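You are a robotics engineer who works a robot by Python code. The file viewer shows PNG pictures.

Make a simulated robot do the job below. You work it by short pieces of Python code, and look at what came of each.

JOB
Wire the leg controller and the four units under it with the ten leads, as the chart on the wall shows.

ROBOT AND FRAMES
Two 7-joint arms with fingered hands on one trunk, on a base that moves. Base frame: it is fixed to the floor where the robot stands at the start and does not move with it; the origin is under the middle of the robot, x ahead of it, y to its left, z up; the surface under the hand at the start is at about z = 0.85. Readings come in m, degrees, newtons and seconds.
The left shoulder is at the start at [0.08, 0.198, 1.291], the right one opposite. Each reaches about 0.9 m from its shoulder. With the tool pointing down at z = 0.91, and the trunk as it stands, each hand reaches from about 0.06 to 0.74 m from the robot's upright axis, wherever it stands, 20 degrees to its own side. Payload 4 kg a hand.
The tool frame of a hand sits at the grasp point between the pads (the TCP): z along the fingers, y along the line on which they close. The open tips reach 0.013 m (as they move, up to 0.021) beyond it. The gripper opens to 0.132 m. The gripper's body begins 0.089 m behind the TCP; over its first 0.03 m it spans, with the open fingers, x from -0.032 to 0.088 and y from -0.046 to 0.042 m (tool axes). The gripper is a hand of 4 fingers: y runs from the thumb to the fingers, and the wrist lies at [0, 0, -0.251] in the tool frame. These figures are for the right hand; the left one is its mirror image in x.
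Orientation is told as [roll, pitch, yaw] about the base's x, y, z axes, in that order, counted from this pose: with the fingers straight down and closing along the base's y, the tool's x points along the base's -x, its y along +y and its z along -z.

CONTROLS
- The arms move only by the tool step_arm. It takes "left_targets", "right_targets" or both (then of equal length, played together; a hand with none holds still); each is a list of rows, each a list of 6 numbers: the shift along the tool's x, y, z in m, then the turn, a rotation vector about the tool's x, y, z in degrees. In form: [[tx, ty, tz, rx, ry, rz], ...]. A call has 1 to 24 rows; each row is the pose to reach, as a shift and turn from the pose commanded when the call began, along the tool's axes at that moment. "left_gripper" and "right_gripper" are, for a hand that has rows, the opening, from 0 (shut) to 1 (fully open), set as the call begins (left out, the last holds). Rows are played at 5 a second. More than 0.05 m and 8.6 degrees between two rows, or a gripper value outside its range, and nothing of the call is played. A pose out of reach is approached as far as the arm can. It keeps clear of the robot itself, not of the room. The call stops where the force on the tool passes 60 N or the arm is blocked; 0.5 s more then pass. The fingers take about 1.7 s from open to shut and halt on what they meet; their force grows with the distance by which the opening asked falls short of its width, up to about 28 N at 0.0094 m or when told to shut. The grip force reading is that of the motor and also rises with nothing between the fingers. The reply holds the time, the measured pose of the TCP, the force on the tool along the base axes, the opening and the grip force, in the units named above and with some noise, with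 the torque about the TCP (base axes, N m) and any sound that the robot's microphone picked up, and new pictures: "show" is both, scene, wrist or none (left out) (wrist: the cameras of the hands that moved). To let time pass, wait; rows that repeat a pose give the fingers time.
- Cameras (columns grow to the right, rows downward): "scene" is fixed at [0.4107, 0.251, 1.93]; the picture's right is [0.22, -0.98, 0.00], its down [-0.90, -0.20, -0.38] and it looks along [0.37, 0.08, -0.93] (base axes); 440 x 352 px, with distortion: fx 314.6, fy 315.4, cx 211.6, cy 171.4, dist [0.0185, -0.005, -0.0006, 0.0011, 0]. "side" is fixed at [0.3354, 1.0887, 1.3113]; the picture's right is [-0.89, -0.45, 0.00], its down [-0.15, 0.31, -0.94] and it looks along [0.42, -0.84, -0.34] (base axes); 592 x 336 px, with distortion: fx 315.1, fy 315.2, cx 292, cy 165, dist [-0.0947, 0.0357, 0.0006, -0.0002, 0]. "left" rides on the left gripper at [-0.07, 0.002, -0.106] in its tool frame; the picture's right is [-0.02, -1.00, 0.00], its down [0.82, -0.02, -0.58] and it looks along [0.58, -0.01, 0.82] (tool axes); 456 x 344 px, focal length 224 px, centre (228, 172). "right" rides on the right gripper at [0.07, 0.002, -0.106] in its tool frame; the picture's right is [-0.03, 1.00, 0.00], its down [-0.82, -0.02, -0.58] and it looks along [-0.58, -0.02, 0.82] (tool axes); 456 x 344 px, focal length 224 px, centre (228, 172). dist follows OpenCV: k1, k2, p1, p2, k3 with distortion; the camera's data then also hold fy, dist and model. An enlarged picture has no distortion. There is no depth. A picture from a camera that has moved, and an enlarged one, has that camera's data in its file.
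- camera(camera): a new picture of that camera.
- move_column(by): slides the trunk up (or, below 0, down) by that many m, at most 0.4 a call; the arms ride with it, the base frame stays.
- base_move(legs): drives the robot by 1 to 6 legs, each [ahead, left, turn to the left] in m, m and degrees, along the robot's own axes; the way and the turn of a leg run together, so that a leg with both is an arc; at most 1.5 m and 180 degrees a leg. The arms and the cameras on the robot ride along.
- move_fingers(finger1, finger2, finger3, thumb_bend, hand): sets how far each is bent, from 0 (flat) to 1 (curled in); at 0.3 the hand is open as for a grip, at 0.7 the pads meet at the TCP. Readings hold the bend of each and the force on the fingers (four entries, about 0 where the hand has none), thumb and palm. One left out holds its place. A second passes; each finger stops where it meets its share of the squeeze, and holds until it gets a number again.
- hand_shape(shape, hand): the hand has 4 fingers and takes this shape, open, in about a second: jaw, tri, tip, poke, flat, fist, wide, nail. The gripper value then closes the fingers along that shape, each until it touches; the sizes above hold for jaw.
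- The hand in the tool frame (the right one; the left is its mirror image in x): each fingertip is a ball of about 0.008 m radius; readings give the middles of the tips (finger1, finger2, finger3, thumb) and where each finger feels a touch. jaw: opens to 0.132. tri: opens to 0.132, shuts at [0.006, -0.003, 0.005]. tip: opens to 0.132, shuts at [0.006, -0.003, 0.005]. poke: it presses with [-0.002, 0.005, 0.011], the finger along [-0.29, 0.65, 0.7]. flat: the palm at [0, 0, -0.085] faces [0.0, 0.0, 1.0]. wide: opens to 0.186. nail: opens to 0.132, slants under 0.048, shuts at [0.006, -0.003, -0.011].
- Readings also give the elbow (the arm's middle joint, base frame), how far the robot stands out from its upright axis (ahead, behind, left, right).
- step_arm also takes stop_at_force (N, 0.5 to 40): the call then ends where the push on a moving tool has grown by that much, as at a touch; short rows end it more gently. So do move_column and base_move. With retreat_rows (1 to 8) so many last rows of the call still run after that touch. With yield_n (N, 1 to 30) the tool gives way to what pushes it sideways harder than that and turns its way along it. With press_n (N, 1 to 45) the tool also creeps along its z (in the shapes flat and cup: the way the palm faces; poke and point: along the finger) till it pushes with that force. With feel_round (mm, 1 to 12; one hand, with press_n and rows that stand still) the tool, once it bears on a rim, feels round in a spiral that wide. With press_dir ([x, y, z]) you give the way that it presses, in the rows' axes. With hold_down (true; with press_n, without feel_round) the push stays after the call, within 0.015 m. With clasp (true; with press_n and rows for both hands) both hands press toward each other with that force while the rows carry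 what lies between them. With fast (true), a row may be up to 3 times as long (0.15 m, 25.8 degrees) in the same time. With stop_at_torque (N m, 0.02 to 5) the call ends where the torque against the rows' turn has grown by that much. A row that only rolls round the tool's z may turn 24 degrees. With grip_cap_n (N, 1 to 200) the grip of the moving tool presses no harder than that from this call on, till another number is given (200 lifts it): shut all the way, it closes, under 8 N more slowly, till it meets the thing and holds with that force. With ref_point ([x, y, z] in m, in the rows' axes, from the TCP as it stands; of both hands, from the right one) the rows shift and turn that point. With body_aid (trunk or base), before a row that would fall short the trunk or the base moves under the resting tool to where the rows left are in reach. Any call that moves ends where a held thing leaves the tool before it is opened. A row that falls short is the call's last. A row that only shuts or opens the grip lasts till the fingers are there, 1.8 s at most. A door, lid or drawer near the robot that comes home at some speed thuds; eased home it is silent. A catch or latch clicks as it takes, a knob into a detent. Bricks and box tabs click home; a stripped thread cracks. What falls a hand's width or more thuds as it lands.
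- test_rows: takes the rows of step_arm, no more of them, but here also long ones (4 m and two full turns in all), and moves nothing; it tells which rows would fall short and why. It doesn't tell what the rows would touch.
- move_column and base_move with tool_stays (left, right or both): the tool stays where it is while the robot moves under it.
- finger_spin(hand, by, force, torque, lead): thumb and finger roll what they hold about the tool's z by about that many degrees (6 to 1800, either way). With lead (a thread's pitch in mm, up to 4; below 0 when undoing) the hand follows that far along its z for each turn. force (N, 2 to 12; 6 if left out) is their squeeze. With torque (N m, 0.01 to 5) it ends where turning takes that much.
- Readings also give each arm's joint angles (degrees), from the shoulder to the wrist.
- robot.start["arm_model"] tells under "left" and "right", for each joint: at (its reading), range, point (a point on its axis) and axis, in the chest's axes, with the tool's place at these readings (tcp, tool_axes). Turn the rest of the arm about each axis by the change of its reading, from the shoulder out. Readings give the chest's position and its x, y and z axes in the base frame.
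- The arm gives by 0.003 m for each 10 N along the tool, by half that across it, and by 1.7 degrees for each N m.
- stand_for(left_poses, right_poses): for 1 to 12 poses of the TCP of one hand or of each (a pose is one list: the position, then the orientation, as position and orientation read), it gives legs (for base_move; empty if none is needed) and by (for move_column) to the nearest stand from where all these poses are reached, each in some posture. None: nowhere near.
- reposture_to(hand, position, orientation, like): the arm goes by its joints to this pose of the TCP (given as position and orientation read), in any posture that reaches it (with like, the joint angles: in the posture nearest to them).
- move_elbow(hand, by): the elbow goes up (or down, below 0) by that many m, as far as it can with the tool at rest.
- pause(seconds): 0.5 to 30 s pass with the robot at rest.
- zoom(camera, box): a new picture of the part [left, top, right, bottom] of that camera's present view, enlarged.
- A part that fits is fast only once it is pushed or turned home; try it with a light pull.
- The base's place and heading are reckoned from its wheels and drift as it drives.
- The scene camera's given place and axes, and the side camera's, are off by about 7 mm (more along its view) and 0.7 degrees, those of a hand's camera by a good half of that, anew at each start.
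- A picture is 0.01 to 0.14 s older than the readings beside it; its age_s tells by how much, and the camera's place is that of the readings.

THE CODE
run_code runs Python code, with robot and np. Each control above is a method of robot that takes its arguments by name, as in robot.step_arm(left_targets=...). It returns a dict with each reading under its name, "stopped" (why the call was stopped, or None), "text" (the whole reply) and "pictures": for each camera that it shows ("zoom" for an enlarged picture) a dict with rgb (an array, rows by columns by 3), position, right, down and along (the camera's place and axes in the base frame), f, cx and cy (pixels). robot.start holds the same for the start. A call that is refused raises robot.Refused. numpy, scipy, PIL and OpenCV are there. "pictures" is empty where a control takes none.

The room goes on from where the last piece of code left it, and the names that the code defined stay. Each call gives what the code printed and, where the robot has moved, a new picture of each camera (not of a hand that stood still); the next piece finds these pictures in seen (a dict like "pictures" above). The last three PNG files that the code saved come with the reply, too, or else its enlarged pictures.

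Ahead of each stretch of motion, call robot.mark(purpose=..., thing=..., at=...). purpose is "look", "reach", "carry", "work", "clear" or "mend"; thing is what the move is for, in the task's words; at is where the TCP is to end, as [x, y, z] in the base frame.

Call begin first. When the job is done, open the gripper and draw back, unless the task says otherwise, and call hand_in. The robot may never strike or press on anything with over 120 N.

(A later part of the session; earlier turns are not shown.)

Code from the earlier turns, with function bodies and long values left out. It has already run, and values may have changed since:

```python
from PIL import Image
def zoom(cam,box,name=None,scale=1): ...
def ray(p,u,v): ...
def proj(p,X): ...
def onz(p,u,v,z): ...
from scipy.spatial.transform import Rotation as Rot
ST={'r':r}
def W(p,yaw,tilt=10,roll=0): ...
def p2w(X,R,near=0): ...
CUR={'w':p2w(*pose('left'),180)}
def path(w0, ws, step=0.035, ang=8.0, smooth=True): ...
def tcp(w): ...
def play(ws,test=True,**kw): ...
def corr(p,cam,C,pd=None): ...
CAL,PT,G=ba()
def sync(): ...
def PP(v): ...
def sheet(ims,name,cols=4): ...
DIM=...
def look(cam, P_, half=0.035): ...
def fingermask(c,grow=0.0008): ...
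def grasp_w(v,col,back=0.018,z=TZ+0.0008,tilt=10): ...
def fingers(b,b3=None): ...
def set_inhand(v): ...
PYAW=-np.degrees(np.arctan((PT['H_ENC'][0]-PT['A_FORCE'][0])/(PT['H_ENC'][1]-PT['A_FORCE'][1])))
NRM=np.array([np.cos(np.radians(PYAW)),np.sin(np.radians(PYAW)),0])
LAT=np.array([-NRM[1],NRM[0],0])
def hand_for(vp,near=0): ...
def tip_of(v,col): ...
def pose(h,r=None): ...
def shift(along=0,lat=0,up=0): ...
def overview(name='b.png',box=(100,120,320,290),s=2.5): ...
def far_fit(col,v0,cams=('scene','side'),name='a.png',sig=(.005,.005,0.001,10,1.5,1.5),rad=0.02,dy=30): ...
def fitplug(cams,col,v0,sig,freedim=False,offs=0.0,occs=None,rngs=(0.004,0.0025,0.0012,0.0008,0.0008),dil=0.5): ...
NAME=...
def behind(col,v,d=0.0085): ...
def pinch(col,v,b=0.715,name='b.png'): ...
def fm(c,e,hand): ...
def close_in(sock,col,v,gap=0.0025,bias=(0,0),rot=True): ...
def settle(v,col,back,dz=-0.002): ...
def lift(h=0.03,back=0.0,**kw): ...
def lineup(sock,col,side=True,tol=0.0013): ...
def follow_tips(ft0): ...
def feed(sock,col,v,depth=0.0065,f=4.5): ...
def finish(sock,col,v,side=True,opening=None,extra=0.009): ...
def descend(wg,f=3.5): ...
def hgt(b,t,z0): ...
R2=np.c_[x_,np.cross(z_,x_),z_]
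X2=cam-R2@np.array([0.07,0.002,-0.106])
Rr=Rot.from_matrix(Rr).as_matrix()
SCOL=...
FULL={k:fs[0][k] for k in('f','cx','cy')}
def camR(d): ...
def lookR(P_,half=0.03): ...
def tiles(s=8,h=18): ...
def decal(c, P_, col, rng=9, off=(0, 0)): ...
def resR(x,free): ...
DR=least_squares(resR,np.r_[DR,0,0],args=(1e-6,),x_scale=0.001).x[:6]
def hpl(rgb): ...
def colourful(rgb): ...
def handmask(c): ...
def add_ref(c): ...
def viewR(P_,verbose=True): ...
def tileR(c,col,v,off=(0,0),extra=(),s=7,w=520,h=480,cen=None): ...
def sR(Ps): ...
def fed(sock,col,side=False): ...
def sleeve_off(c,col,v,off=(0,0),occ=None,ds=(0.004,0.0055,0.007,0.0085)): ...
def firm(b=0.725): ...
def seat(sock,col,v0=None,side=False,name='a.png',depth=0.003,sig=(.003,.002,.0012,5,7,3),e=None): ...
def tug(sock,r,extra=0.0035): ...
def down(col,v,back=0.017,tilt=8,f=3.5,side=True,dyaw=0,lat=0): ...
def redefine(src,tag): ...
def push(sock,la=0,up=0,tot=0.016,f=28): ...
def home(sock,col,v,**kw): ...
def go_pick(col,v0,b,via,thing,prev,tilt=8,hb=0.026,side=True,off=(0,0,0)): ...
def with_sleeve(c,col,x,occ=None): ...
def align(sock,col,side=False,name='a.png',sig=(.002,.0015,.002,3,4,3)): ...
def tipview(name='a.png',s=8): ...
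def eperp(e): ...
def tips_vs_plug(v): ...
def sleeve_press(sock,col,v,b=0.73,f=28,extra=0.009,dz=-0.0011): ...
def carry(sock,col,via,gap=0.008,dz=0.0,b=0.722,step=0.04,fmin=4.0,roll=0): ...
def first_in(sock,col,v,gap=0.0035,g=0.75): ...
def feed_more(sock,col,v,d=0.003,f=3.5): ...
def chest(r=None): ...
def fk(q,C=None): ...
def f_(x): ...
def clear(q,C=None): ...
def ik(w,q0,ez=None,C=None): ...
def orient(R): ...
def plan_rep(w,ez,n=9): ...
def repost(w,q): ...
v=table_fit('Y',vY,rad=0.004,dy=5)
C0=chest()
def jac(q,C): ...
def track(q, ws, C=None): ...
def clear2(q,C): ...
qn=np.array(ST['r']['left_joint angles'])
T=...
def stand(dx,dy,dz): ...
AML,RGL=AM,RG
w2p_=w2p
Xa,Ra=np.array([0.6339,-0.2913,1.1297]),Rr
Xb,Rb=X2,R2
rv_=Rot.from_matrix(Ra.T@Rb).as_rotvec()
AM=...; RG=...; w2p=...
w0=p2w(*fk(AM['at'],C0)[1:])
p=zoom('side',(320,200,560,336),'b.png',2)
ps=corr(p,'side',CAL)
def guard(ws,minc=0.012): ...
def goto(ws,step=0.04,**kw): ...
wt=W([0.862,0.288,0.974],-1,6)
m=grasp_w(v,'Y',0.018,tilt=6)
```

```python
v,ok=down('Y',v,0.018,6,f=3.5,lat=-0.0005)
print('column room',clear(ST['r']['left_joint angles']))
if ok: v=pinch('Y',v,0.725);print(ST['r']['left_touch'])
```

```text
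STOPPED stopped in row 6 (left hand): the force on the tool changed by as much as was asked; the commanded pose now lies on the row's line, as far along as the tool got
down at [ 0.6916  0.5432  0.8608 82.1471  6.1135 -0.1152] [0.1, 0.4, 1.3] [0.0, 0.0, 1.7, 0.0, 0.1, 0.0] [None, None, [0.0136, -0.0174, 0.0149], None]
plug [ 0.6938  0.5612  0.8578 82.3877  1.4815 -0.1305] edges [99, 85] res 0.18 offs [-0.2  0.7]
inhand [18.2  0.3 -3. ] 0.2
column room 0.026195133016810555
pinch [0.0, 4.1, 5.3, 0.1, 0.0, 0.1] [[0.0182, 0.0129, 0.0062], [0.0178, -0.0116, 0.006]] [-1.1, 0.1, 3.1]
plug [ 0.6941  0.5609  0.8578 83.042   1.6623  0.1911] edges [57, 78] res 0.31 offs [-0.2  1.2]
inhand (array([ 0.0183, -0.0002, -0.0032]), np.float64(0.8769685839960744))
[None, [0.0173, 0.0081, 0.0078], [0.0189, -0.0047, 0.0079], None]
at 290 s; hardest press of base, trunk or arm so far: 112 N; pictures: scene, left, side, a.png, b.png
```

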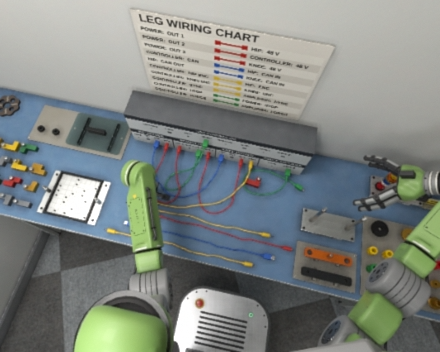

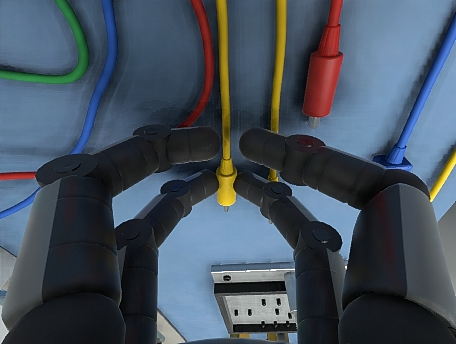

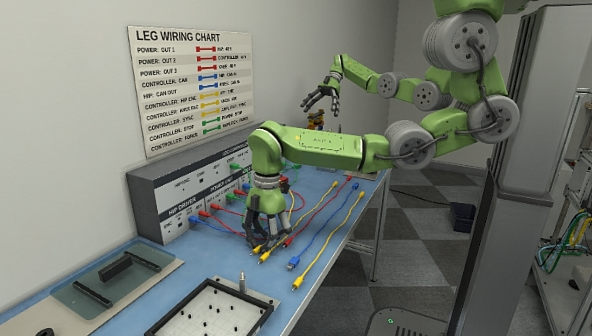

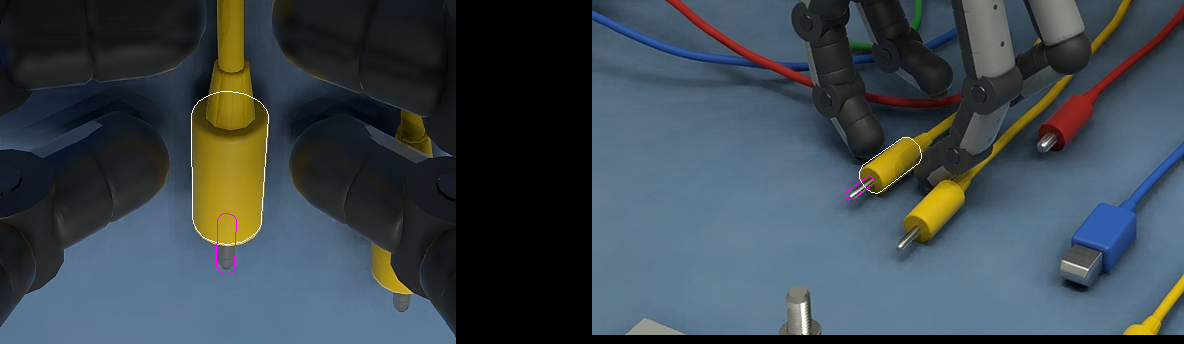

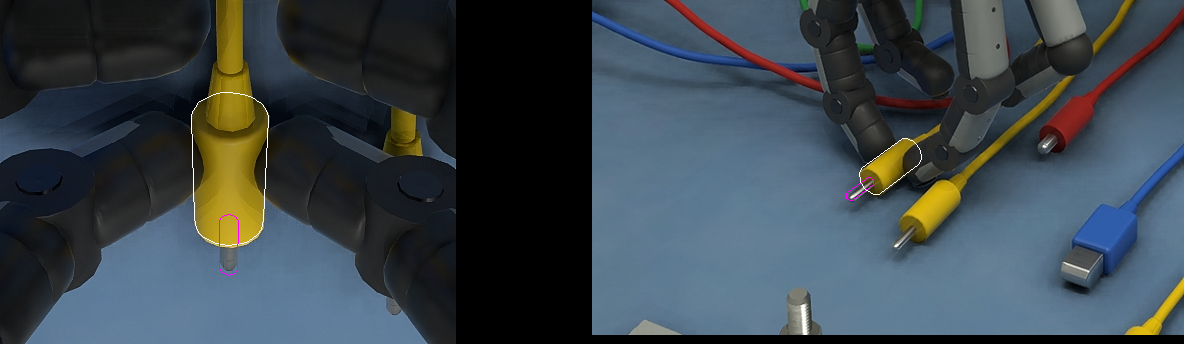

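```python
v0=v.copy();v0[4]=0;set_inhand(v0)
m=sync()
v=carry('C_KNEEENC','Y',lambda wt:[m+[0.004,0,0.03,0,0,0],W([0.745,0.49,0.97],58,6),W([0.79,0.37,1.0],25,6),W([0.825,0.295,0.985],3,6)],gap=0.008)
print('column room',clear(ST['r']['left_joint angles']))
```

```text
column room min 30 mm at row 1/12, end q [  -7.    7.   70.   31.   46. -129.  -39.] max err 0.2
arrived [-0.4, 0.2, -0.7] [0.0, 3.9, 3.8, 0.0, 0.0, 0.0] [[0.0182, 0.0129, 0.0062], [0.0181, -0.0103, 0.0056]] [None, [0.0179, 0.0084, 0.0075], [0.0183, -0.0046, 0.0088], None] [ 0.8658  0.2893  0.9745 -1.776   6.0982 -0.    ]
firm [7.2, 6.9] [[0.0182, 0.0129, 0.0062], [0.0179, -0.0088, 0.0058]]
selfloc [-1.16, ('sock', np.float64(-1.09))] area 1.05 e mm [ 0.  -0.5 -1.2]
sleeve -1.2 mm -> pitch 3.8
angles [-1.9  3.8  0.4] moved in hand [ 0.6  0.6 -0.5] [-1.   3.7 -0. ] [37, 41] 0.14 offs [ 0.3  1.   0.  -0. ] [ 0.06 -0.  ]
TIP from socket mm: along -11.0 lateral -1.0 up -1.1
column room 0.10698622335837155
at 295 s; hardest press of base, trunk or arm so far: 112 N; pictures: scene, left, side, a.png
```

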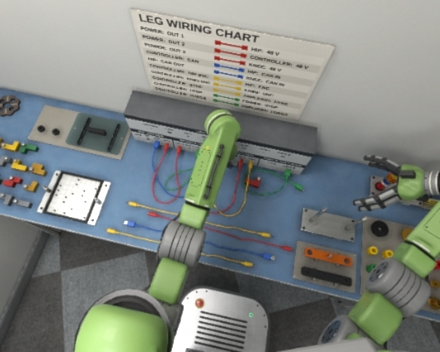

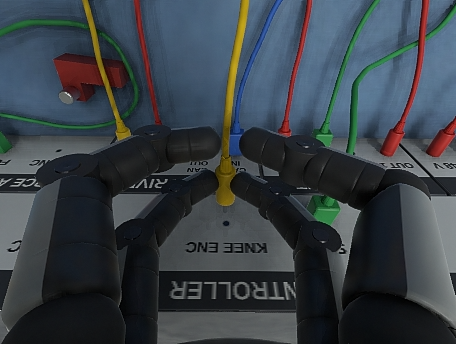

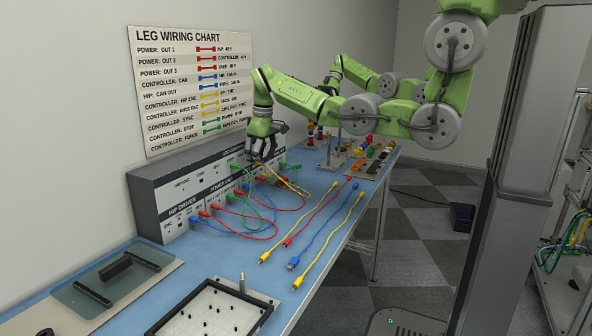

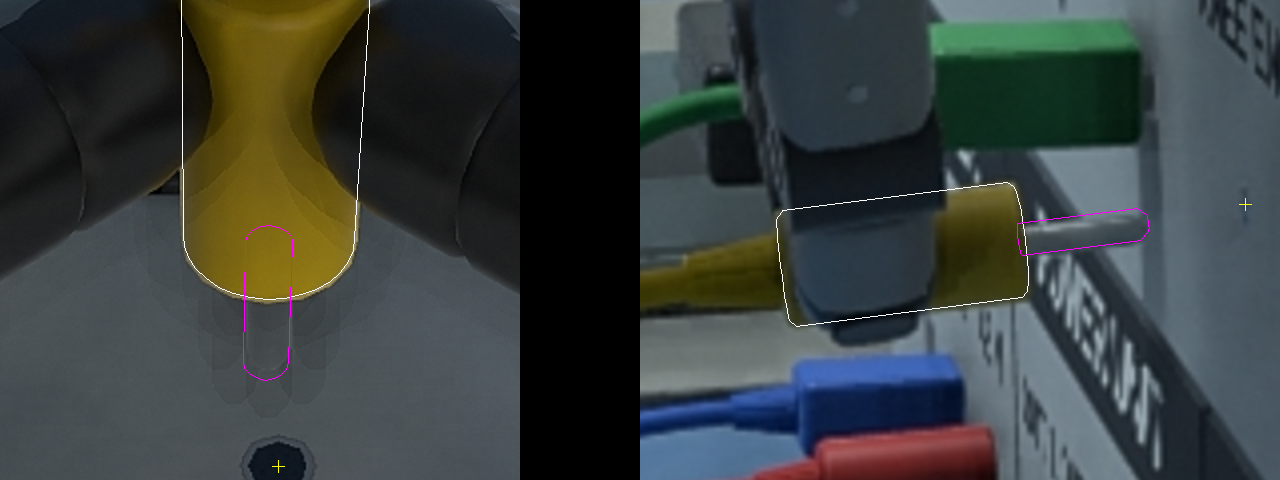

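```python
def first_in(sock,col,v,gap=0.0035,g=0.75,pitch=1.0,mintilt=2.5):
    e=tip_of(v,col)-PT[sock];m=sync();vp=v.copy();vp[3]=PYAW if abs(v[3]-PYAW)>1.5 else v[3]
    vp[4]=v[4]-min(v[4]-pitch,m[4]-mintilt) if abs(v[4]-pitch)>1.5 else v[4]
    if DIM[col]['box'] and abs(v[5])>1: vp[5]=0
    tip=PT[sock]-NRM*gap+(1-g)*(LAT*(e@LAT)+np.array([0,0,e[2]]));vp[:3]=tip-PP(vp)[1][:,0]*DIM[col]['nl']
    s=hand_for(vp)-hand_for(v)
    robot.mark(purpose='work',thing='plug into '+NAME[sock],at=tcp(m+s))
    r=play([m+s*0.6,m+s],test=False,stop_at_force=3.5); print('asked',(s[:3]*1e3).round(1),s[3:].round(1),r['left_contact_force'],r['left_touch']); return r
r=first_in('C_KNEEENC','Y',v)
v,S=align('C_KNEEENC','Y')
```

```text
asked [7.7 0.7 2.4] [-0.  -2.8  0. ] [0.5, -0.7, 0.0] [None, [0.0178, 0.0076, 0.0083], [0.0178, -0.0033, 0.0073], None]
selfloc [0.7, ('sock', np.float64(1.54))] area 0.83 e mm [ 2.2  1.8 -0.5]
sleeve 0.9 mm -> pitch 0.7
angles [-1.1  0.7  0.5] moved in hand [ 0.5  0.1 -0.6] [ 0.7 -0.3 -0. ] [51, 39] 0.36 offs [ 0.2  0.9  0.  -0. ] [ 0.74 -0.15]
TIP from socket mm: along -1.4 lateral -0.4 up 0.1
at 296 s; hardest press of base, trunk or arm so far: 112 N; pictures: scene, left, side, a.png
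```

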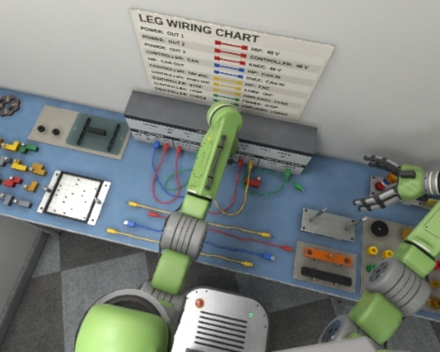

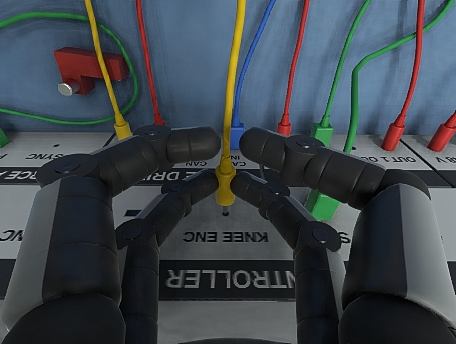

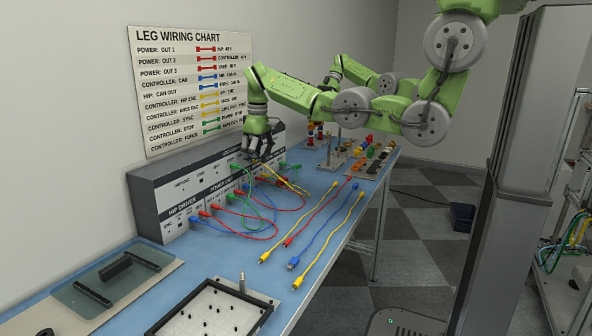

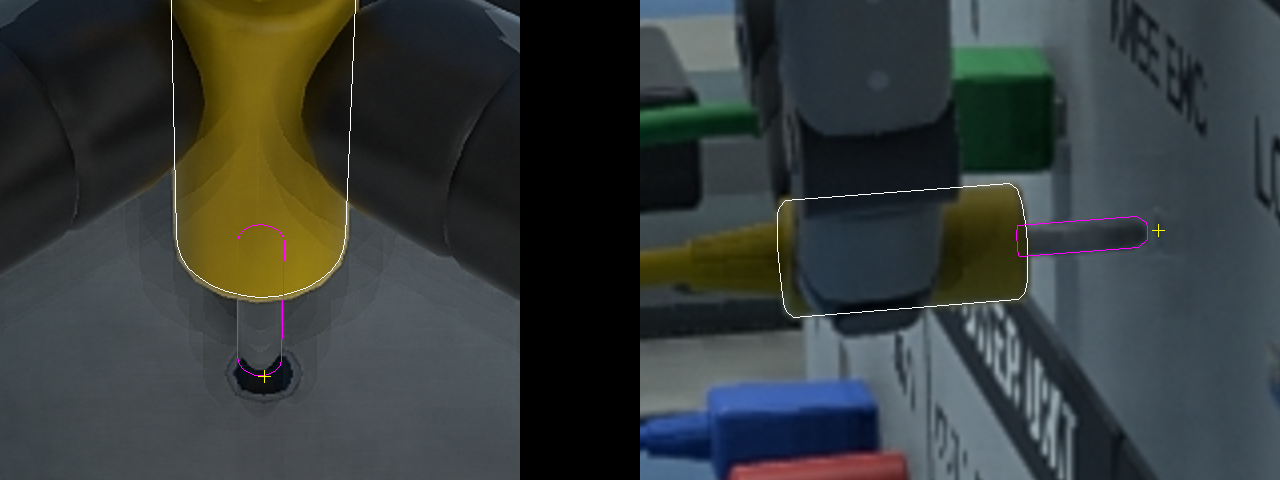

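```python
r=feed('C_KNEEENC','Y',v,depth=0.0075,f=4);print(r['left_touch']);v=fed('C_KNEEENC','Y')
```

```text
STOPPED stopped in row 4 (left hand): the force on the tool changed by as much as was asked; the commanded pose now lies on the row's line, as far along as the tool got
feed [1.3, -0.8, -0.6] [7.0, 6.6] moved [ 6.1 -0.3 -0.3] asked [ 8.9  0.2 -0.1]
[None, [0.018, 0.0084, 0.0082], [0.0177, -0.0046, 0.0072], None]
sleeve 1.2 mm -> pitch 1.1
FRONT from socket mm: along -7.7 lateral 1.0 up -0.1 [-2.   1.1  0.4] [54, 41] 0.31 e [-0.2  0.  -0.3] offs [ 0.1  2.1  0.1 -0.1]
at 297 s; hardest press of base, trunk or arm so far: 112 N; pictures: scene, left, side, a.png
```

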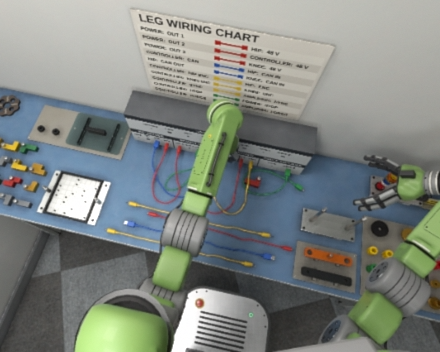

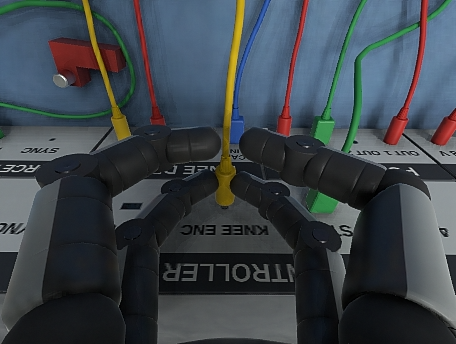

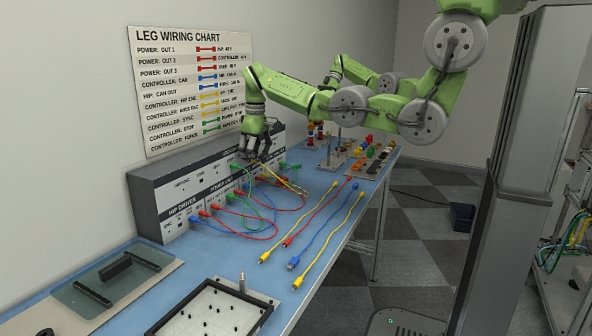

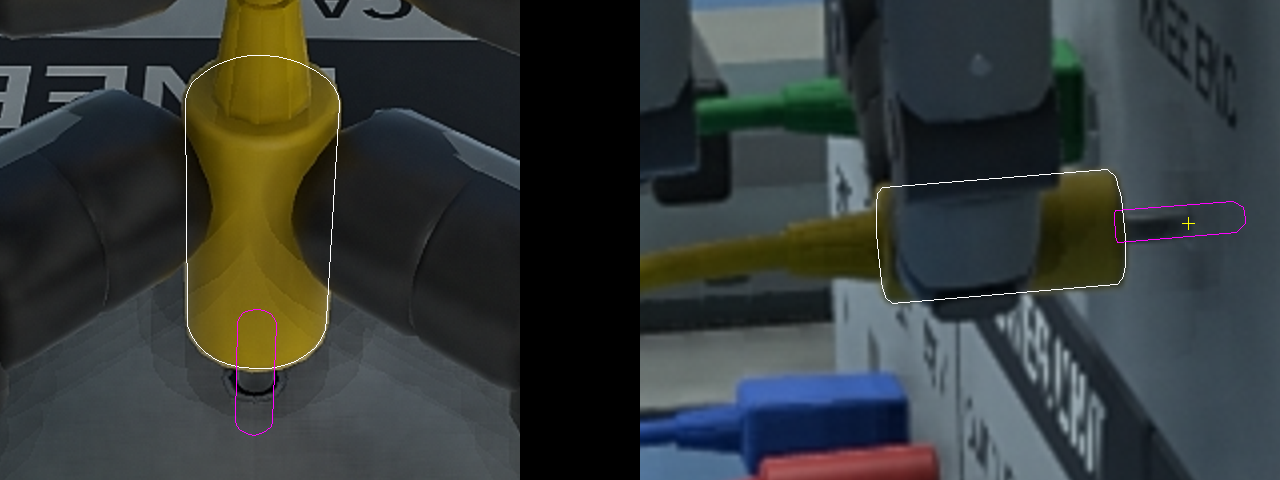

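```python
ok,r,v=home('C_KNEEENC','Y',v)
def check(k):
    col=SCOL[k];c=viewR(PT[k],False)
    x,ne,me=fitplug([c],col,np.r_[PT[k],PYAW,0,0],(.003,.0002,.002,1,8,3 if DIM[col]['box'] else .01),False,[0.01],occs=[fingermask(c,0.002)],rngs=(0.004,0.0025,0.0015,0.0015));d=x[:3]-PT[k]
    print(k,'along %.1f up %.1f'%(d@NRM*1e3,d[2]*1e3),x[3:6].round(1),ne,round(me,2));return tileR(c,col,x[:6],s=sR(PT[k]),w=480,h=320,cen=PT[k]-NRM*0.012)
sheet([check(k) for k in('C_STOP','C_KNEEENC','K_IN','K_48','K_ENC','A_FORCE')],'c.png',3)
```

```text
sleeve 1.1 mm -> pitch 3.9
FRONT from socket mm: along -7.8 lateral 1.3 up -0.5 [-3.2  3.9  0.4] [100, 42] 0.3 e [-0.2  0.  -0.3] offs [ 0.3  1.9  0.  -0.1]
at sleeve, err [ 0.1 -0.1  2.2]
sleeve [0.0, 7.6, 7.3, 0.0, 0.0, 0.0] [-0.6, -0.2, -0.2] [[0.0176, 0.0084, 0.0037], [0.018, -0.0086, 0.0038]] [None, [0.0193, 0.0031, 0.0044], [0.019, -0.0028, 0.004], None]
t 302.0 stopped: None
   contact_force [-20.9, -1.0, -0.4]
   finger forces [0.0, 12.5, 12.3, 0.0, 0.0, 0.0]
   fingertips [[-0.0182, 0.0126, -0.0106], [0.0176, 0.0084, 0.0037], [0.018, -0.0086, 0.0038], [-0.0181, -0.012, -0.0109]]
  >> heard: snap
  >> hardest press of base, trunk or arm so far: 112 N
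  >> stops so far: 1
moved [11.9 -1.7  1.6] asked [17.7 -1.9  4.5]
no sleeve seen
FRONT from socket mm: along 0.5 lateral 0.4 up 0.2 [-1.4  0.4  0. ] [66, 74] 0.16 e [ 0.4 -0.   0.6] offs [ 0.2  2.1  0.1 -0.1]
pull [6.5, -0.4, -1.0] [5.8, 6.1] []
no sleeve seen
FRONT from socket mm: along 0.1 lateral -1.0 up 0.7 [-0.2 -1.2 -0. ] [69, 83] 0.13 e [ 0.2 -0.   0.3] offs [-0.2  1.4  0.  -0. ]
C_STOP along -1.7 up 0.3 [-1.2 -0.8  1.9] [49] 0.16
C_KNEEENC along 0.3 up 0.4 [-1.  -1.1  0. ] [82] 0.14
K_IN along -0.3 up 0.4 [-1.  -0.7  2.1] [101] 0.19
K_48 along 0.1 up 0.1 [-1.   0.2  0. ] [98] 0.11
K_ENC along 0.0 up 0.1 [-1.  -0.6 -0. ] [99] 0.18
A_FORCE along -0.0 up -0.1 [-0.9  0.1  2.2] [86] 0.19
at 303 s; hardest press of base, trunk or arm so far: 112 N; pictures: scene, left, side, b.png, a.png, c.png
```

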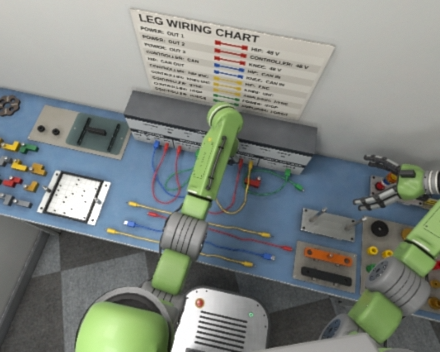

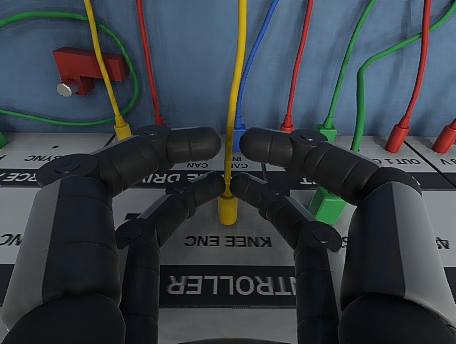

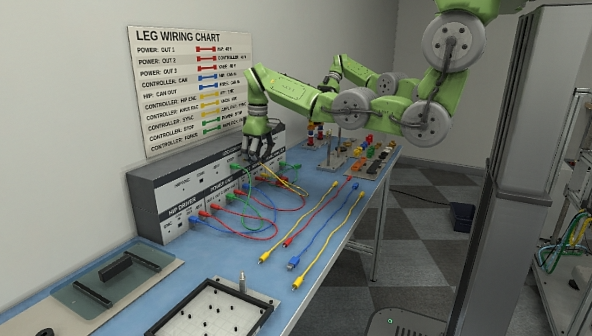

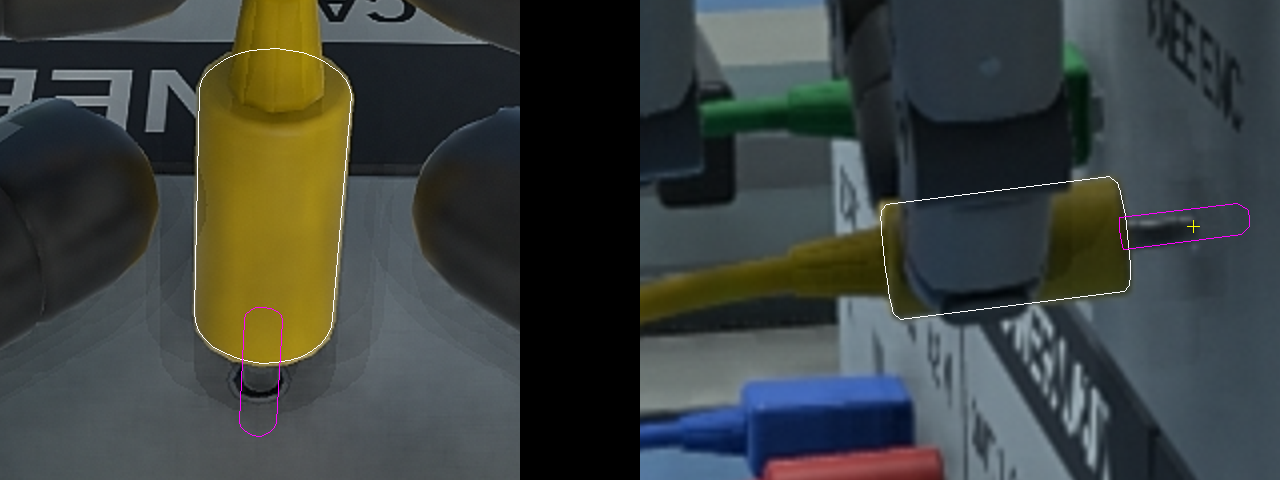

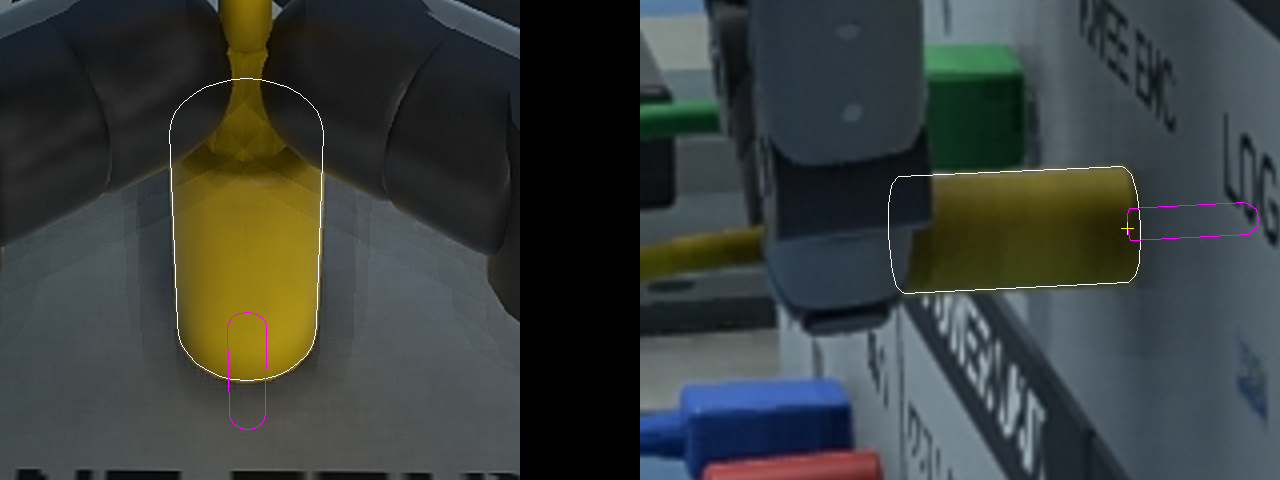

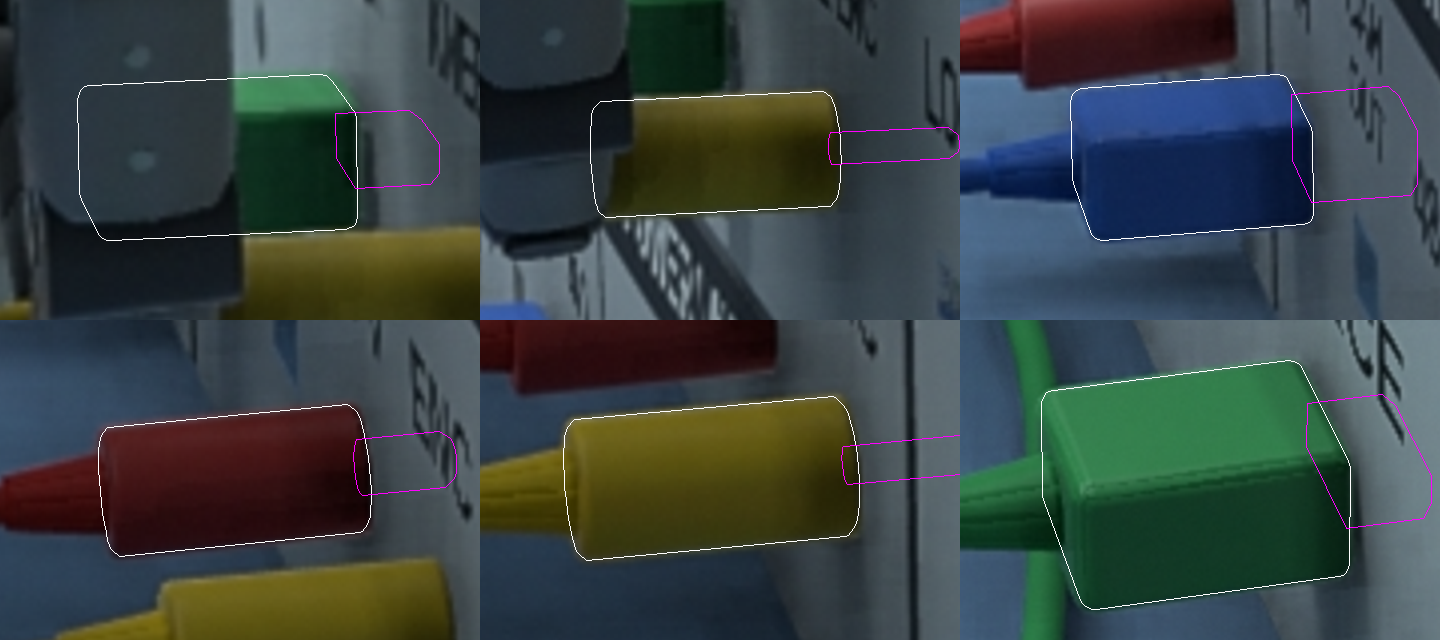

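```python
k='C_STOP';c1=viewR(PT[k],False);c2=look('side',PT[k]-NRM*0.012,0.03)
x,ne,me=fitplug([c2,c1],'G',np.r_[PT[k]-NRM*0.0017,PYAW,-1,0],(.001,.0005,.001,4,4,3),False,[1.5,0.05],occs=[None,fingermask(c1,0.002)],rngs=(0.003,0.002,0.0015));vg=x[:6];print(vg,(vg[:3]-PT[k])*1e3,ne,me,x[9:])
m=sync();robot.mark(purpose='clear',thing='yellow plug in CONTROLLER KNEE ENC',at=tcp(m+[-0.004,0,0.022,0,0,0]))
fingers(0.645);m=sync()
wt=W(behind('G',vg,0.0073)+[0,0,-0.0011],vg[3],4)
robot.mark(purpose='mend',thing='green plug in CONTROLLER STOP, 1.7 mm out',at=tcp(wt))
r=goto([m+[-0.004,0.002,0.026,0,0,0],wt+[-0.003,-0.002,0.026,0,0,0],wt],step=0.022);print(r['left_contact_force'],r['left_finger forces'],((CUR['m']-wt)[:3]*1e3).round(1))
vg=seat(k,'G',vg);o=tips_vs_plug(vg)
```

```text
[ 0.9058  0.3543  0.9715 -4.268  -1.3263  1.0863] [-1.3473  0.0391  0.1321] [104, 48] 0.14940791726524283 [-0.4245 -0.3034 -0.     -0.0001]
column room min 123 mm at row 1/5, end q [   1.   11.   69.   28.   47. -130.  -49.] max err 0.0
[0.2, 0.7, 0.2] [0.0, 0.0, 0.0, 0.1, 0.0, 0.0] [-1.1  0.5  0.5]
no sleeve seen
FRONT from socket mm: along -1.0 lateral 0.7 up 0.5 [-4.  -0.1  0.8] [102, 62] 0.28 e [-0.5  0.  -0.9] offs [ 0.3  2.8  0.1 -0.1]
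tips in plug frame mm [[-33.2, -18.6, 0.9], [-33.4, 18.3, 0.6]]
at 305 s; hardest press of base, trunk or arm so far: 112 N; pictures: scene, left, side, a.png
```

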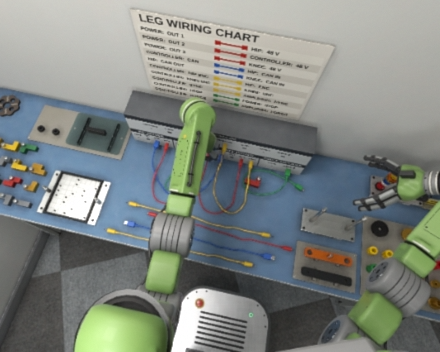

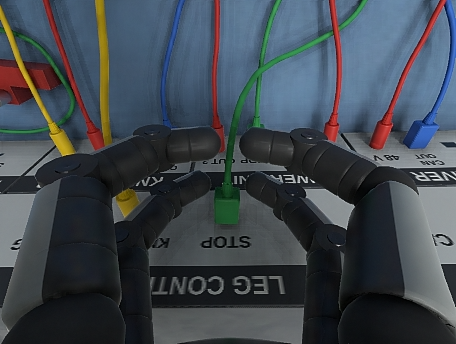

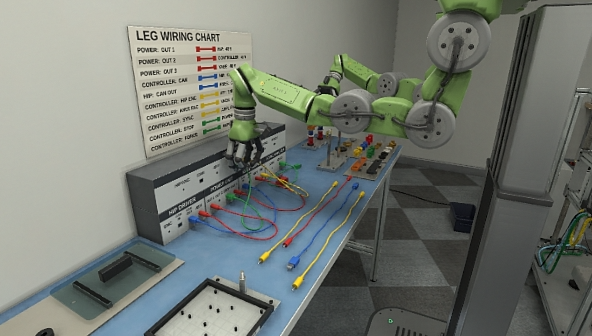

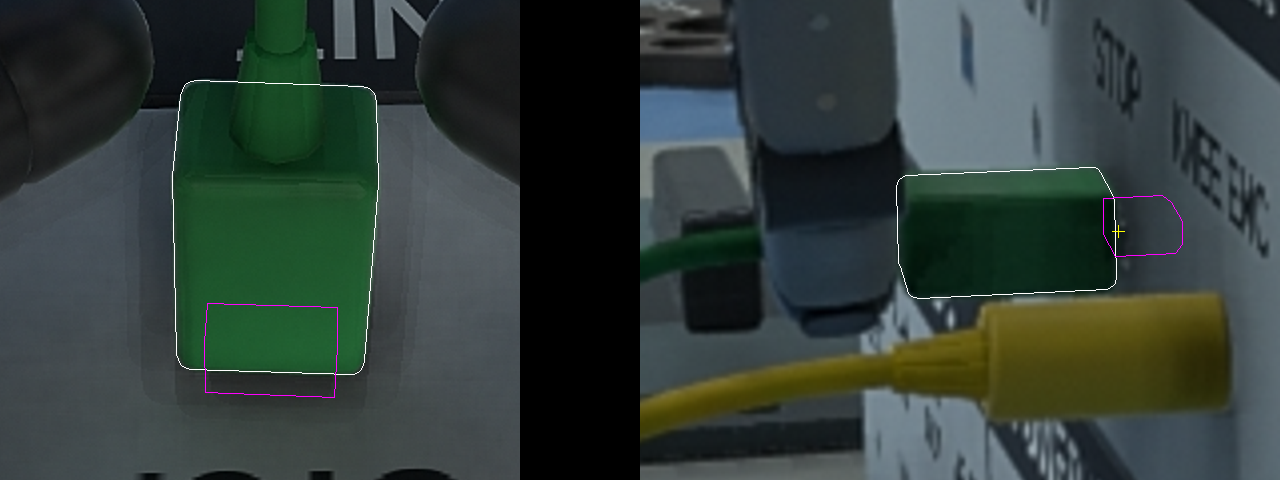

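```python
r=fingers(0.73);ft=r['left_fingertips'];print(r['left_finger forces'],ft[1:3],r['left_touch'])
if min(r['left_finger forces'][1:3])>3 and 0.0138<ft[1][1]-ft[2][1]<0.021:
    r=push('C_STOP',-0.0012,-0.001,0.0125,28)
    vg=seat(k,'G',np.r_[PT[k],PYAW,0,0])
```

```text
[0.0, 6.2, 6.1, 0.1, 0.0, 0.0] [[0.018, 0.0084, 0.0035], [0.0178, -0.0085, 0.0038]] [None, [0.0191, 0.0026, 0.006], [0.019, -0.0035, 0.0046], None]
t 307.7 stopped: None
   contact_force [-21.9, -1.4, 2.2]
   finger forces [0.0, 17.1, 13.5, 0.1, 0.1, 0.0]
   fingertips [[-0.0182, 0.0126, -0.0106], [0.0185, 0.0092, 0.0045], [0.0188, -0.0075, 0.0026], [-0.0181, -0.012, -0.0109]]
  >> hardest press of base, trunk or arm so far: 112 N
  >> stops so far: 1
moved [5.1 0.2 1.6] asked [12.5 -1.4  0.9]
no sleeve seen
FRONT from socket mm: along -0.4 lateral 0.4 up 0.0 [-3.8  0.2  2.2] [54, 67] 0.22 e [ 0.1 -0.   0.2] offs [ 0.4  3.4  0.1 -0.2]
at 308 s; hardest press of base, trunk or arm so far: 112 N; pictures: scene, right, left, side, a.png
```

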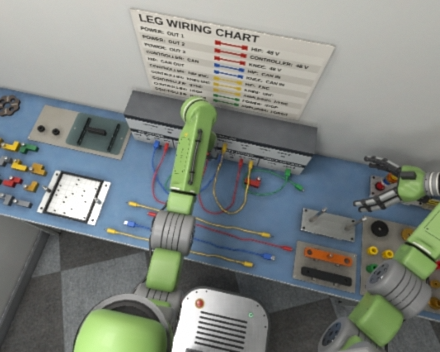

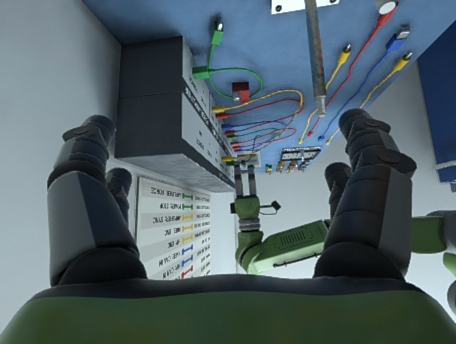

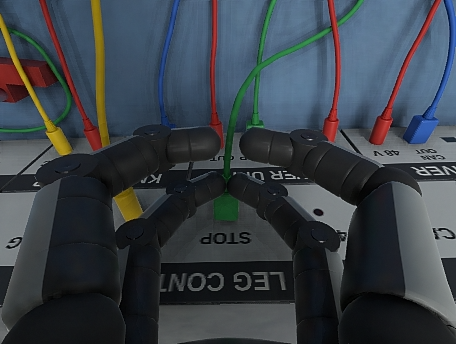

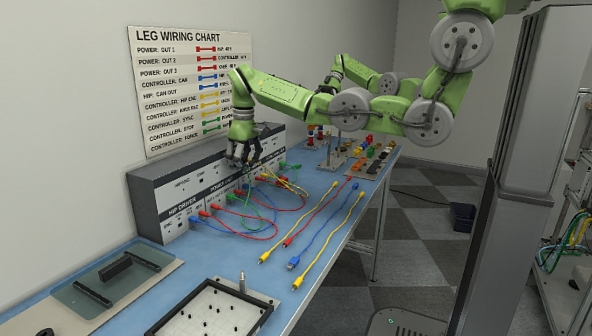

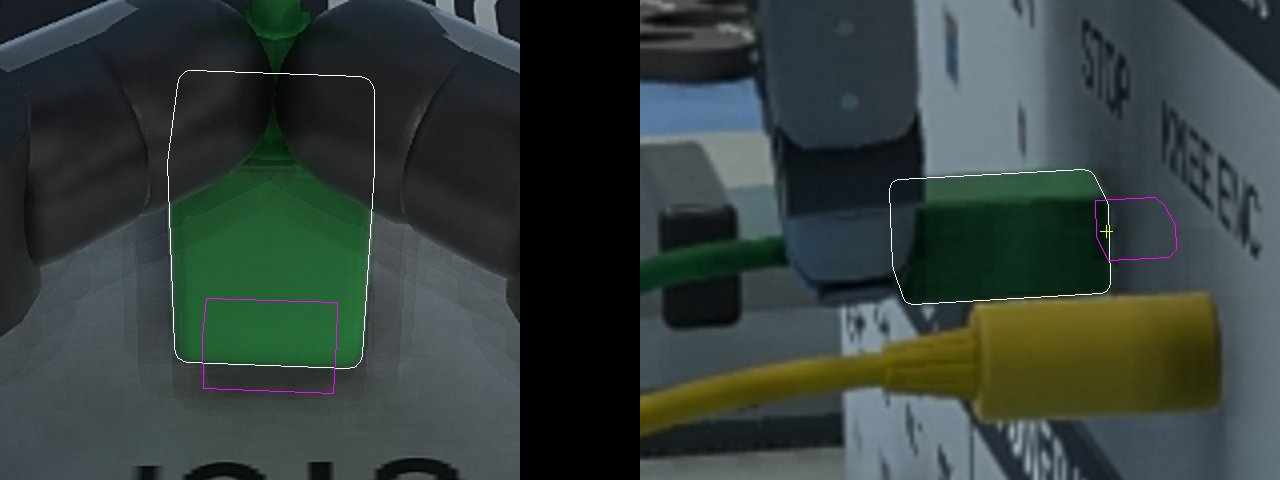

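```python
p=zoom('scene',(235,155,315,219),'a.png',2.4);sc2=corr(p,'scene',CAL)
f=dict(FULL,**camR(DR));u,v_=proj(f,np.array([0.85,0.08,0.86]));c=zoom('right',[u-60,max(0,v_-60),u+60,max(0,v_-60)+90.5]);c.update(camR(DR));Image.fromarray(c['rgb']).resize((1140,860),Image.BICUBIC).rotate(180).save('b.png')
vG=far_fit('G',np.r_[0.85,-0.01,0.8593,-120,0,90],name='c.png',rad=0.01,dy=15)
print(onz(sc2,0,0,0.853))
```

```text
plug [   0.8449   -0.0106    0.8589 -117.6948    1.037    90.5583] edges [100, 95] res 0.1 q 0.42
[0.9303 0.2502 0.853 ]
at 308 s; hardest press of base, trunk or arm so far: 112 N; pictures: a.png, b.png, c.png
```

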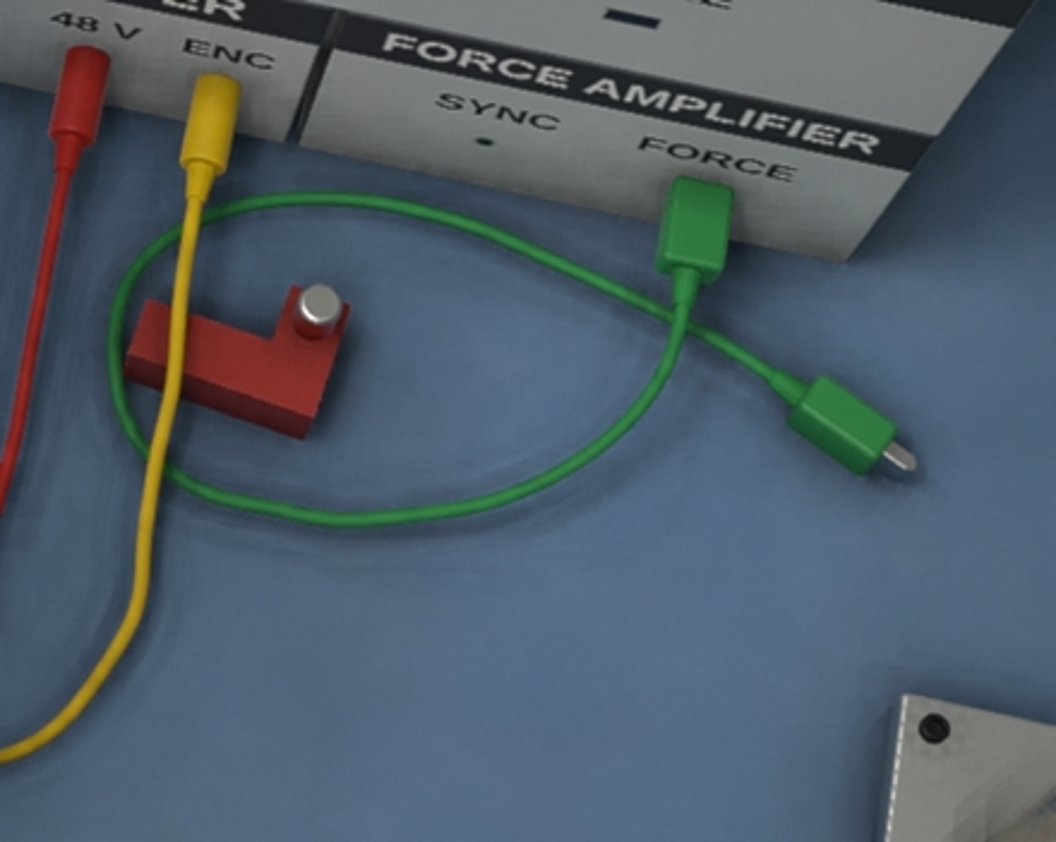

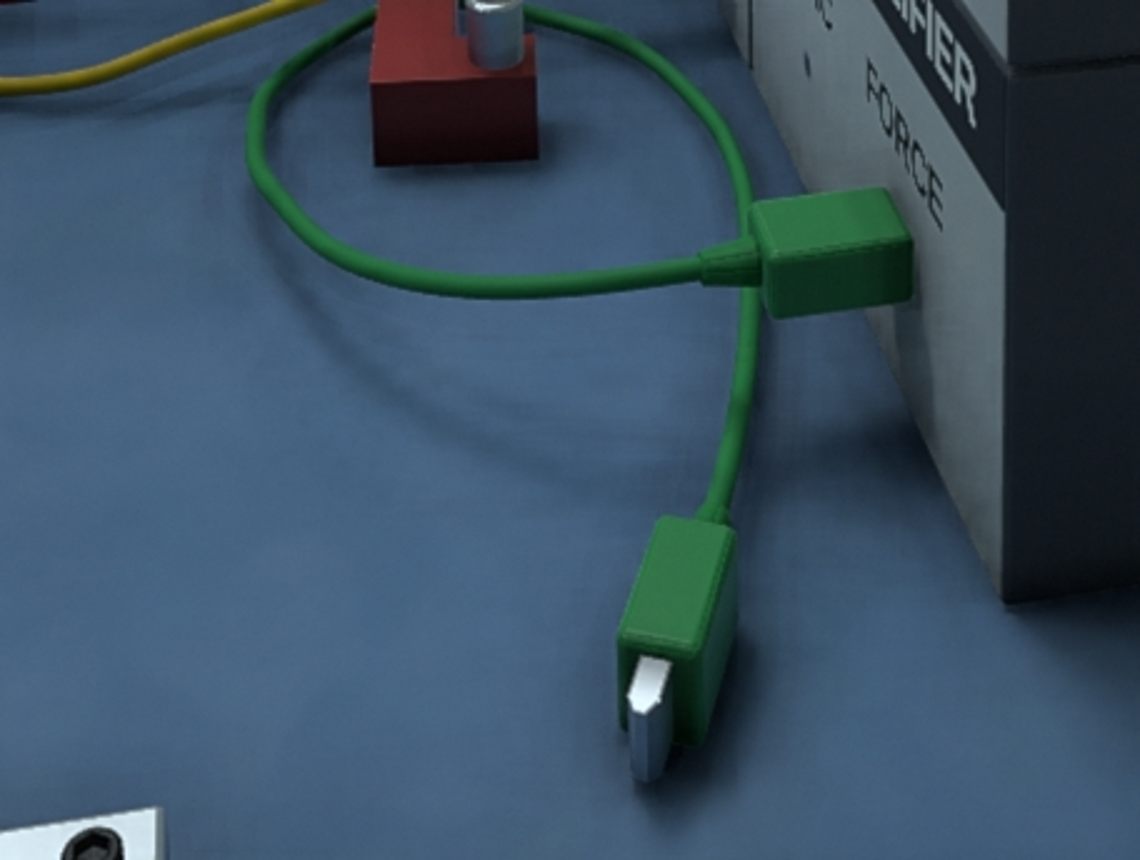

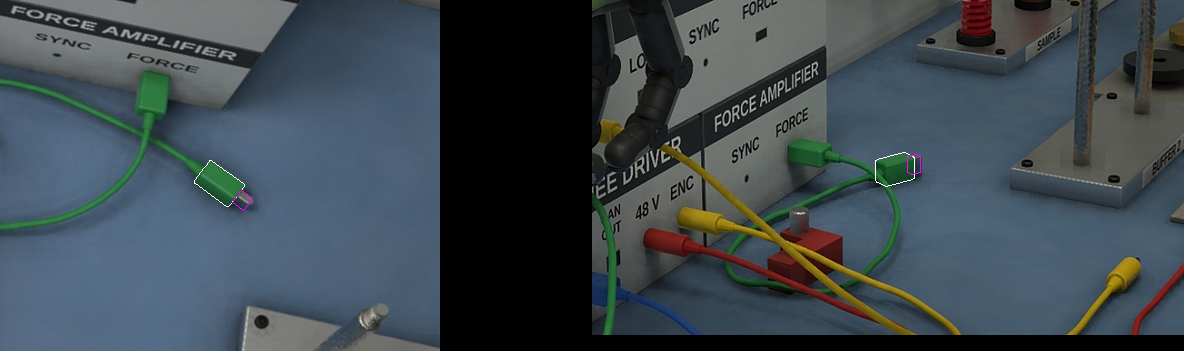

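```python
qn=np.array(ST['r']['left_joint angles']);m=sync();C0=chest();print(C0[0])
T={'Y2L':W([0.665,0.49,0.875],88,5),'R3L':W([0.642,0.482,0.875],88,5),'B2L':W([0.594,0.545,0.875],88,5),'Y3L':W([0.556,0.603,0.875],88,5),'Grev':W([0.85,0.0,0.86],62,5),'Grev2':W([0.82,0.03,0.94],55,20),'Glay':W([0.729,0.058,0.86],40,5),'C_CAN':W([0.886,0.486,0.974],0,5),'P_2':W([0.886,0.42,0.884],0,5),'H_IN':W([0.886,0.58,0.884],0,7),'Y2R':W([0.656,0.097,0.86],-90,5),'Gpick':W([0.733,0.061,0.86],-140,5)}
for a in((-0.02,-0.12,0),(-0.025,-0.11,0),(-0.03,-0.12,-0.02)): stand(*a)
o,d=ray(ps,253/2,378/2);print('bench leg foot',o+d*(-o[2]/d[2]))
AM=robot.start['arm_model']['right'];RG=np.array(AM['range']);Xr,Rr=pose('right');Rr=Rot.from_matrix(Rr).as_matrix()
try:
    q=np.array(ST['r']['right_joint angles']);Xr,Rr=fk(q,C0)[1:];w2p=lambda t:(Xr,Rr)
    for t in np.linspace(0,1,5): o=track(q,[0],(C0[0]+t*np.array([-0.025,-0.12,0]),C0[1]))[-1];q=o[0];print(q.round(0),round(o[1],1))
finally:
    w2p=w2p_;AM,RG=AML,RGL
```

```text
[0.2503 0.1475 1.3298]
-0.02 -0.12 0  Y2L 60 R3L 42 B2L 33 Y3L 50 Grev e0/j3 27/j4 8 Grev2 e0/j3 60/j4 17 Glay e0/j3 77/j4 30 C_CAN e0/j3 32/j4 19 P_2 e0/j3 31/j4 24 H_IN e16/j3 -13/j4 17 Y2R e0/j3 68/j4 64 Gpick e0/j3 45/j4 50
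-0.025 -0.11 0  Y2L 59 R3L 40 B2L 30 Y3L 45 Grev e0/j3 19/j4 8 Grev2 e0/j3 57/j4 15 Glay e0/j3 75/j4 29 C_CAN e0/j3 32/j4 19 P_2 e0/j3 31/j4 23 H_IN e15/j3 -13/j4 17 Y2R e0/j3 67/j4 62 Gpick e0/j3 44/j4 48
-0.03 -0.12 -0.02  Y2L 65 R3L 46 B2L 36 Y3L 52 Grev e0/j3 26/j4 7 Grev2 e0/j3 60/j4 14 Glay e0/j3 79/j4 27 C_CAN e0/j3 30/j4 18 P_2 e0/j3 30/j4 23 H_IN e18/j3 -9/j4 25 Y2R e0/j3 70/j4 62 Gpick e0/j3 46/j4 49
bench leg foot [ 0.566  -0.4915  0.    ]
[ 31.  18.  65.  26. 156. 162. -73.] 0.0
[ 28.  16.  64.  32. 158. 160. -67.] 0.0
[ 24.  14.  62.  38. 162. 157. -60.] 0.0
[ 21.  14.  57.  45. 164. 155. -54.] 0.1
[ 17.  18.  46.  57. 164. 156. -49.] 0.0
at 308 s; hardest press of base, trunk or arm so far: 112 N; pictures: none, as the robot has not moved
```

```python
import inspect
m=CUR['w'].copy();F=np.array(ST['r']['left_contact_force'])
robot.mark(purpose='clear',thing='green lead plug in STOP of the controller',at=tcp(W([0.80,0.30,1.03],-4,6)))
d=-F[0]*0.0005
r=play([m+shift(-d*k,0,F[2]*0.0004*k) for k in (0.5,1)],test=False);print(r['left_contact_force'],r['left_finger forces'],CUR['m'])
if abs(r['left_contact_force'][0])<7:
    r=fingers(0.64);print(r['left_contact_force'],r['left_finger forces'])
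    m=sync();print(m)
c,s=overview('b.png',(60,90,340,314),2.5)
```

```text
[0.9, -0.6, 0.3] [0.0, 6.6, 6.3, 0.0, 0.1, 0.0] [ 0.8742  0.3557  0.9757 -4.19    3.9848 -0.0981]
[0.2, -0.5, 0.5] [0.0, 0.0, 0.1, 0.1, 0.0, 0.0]
[ 0.8726  0.3553  0.9756 -4.2747  3.9513 -0.0434]
at 310 s; hardest press of base, trunk or arm so far: 112 N; pictures: scene, left, side, b.png
```

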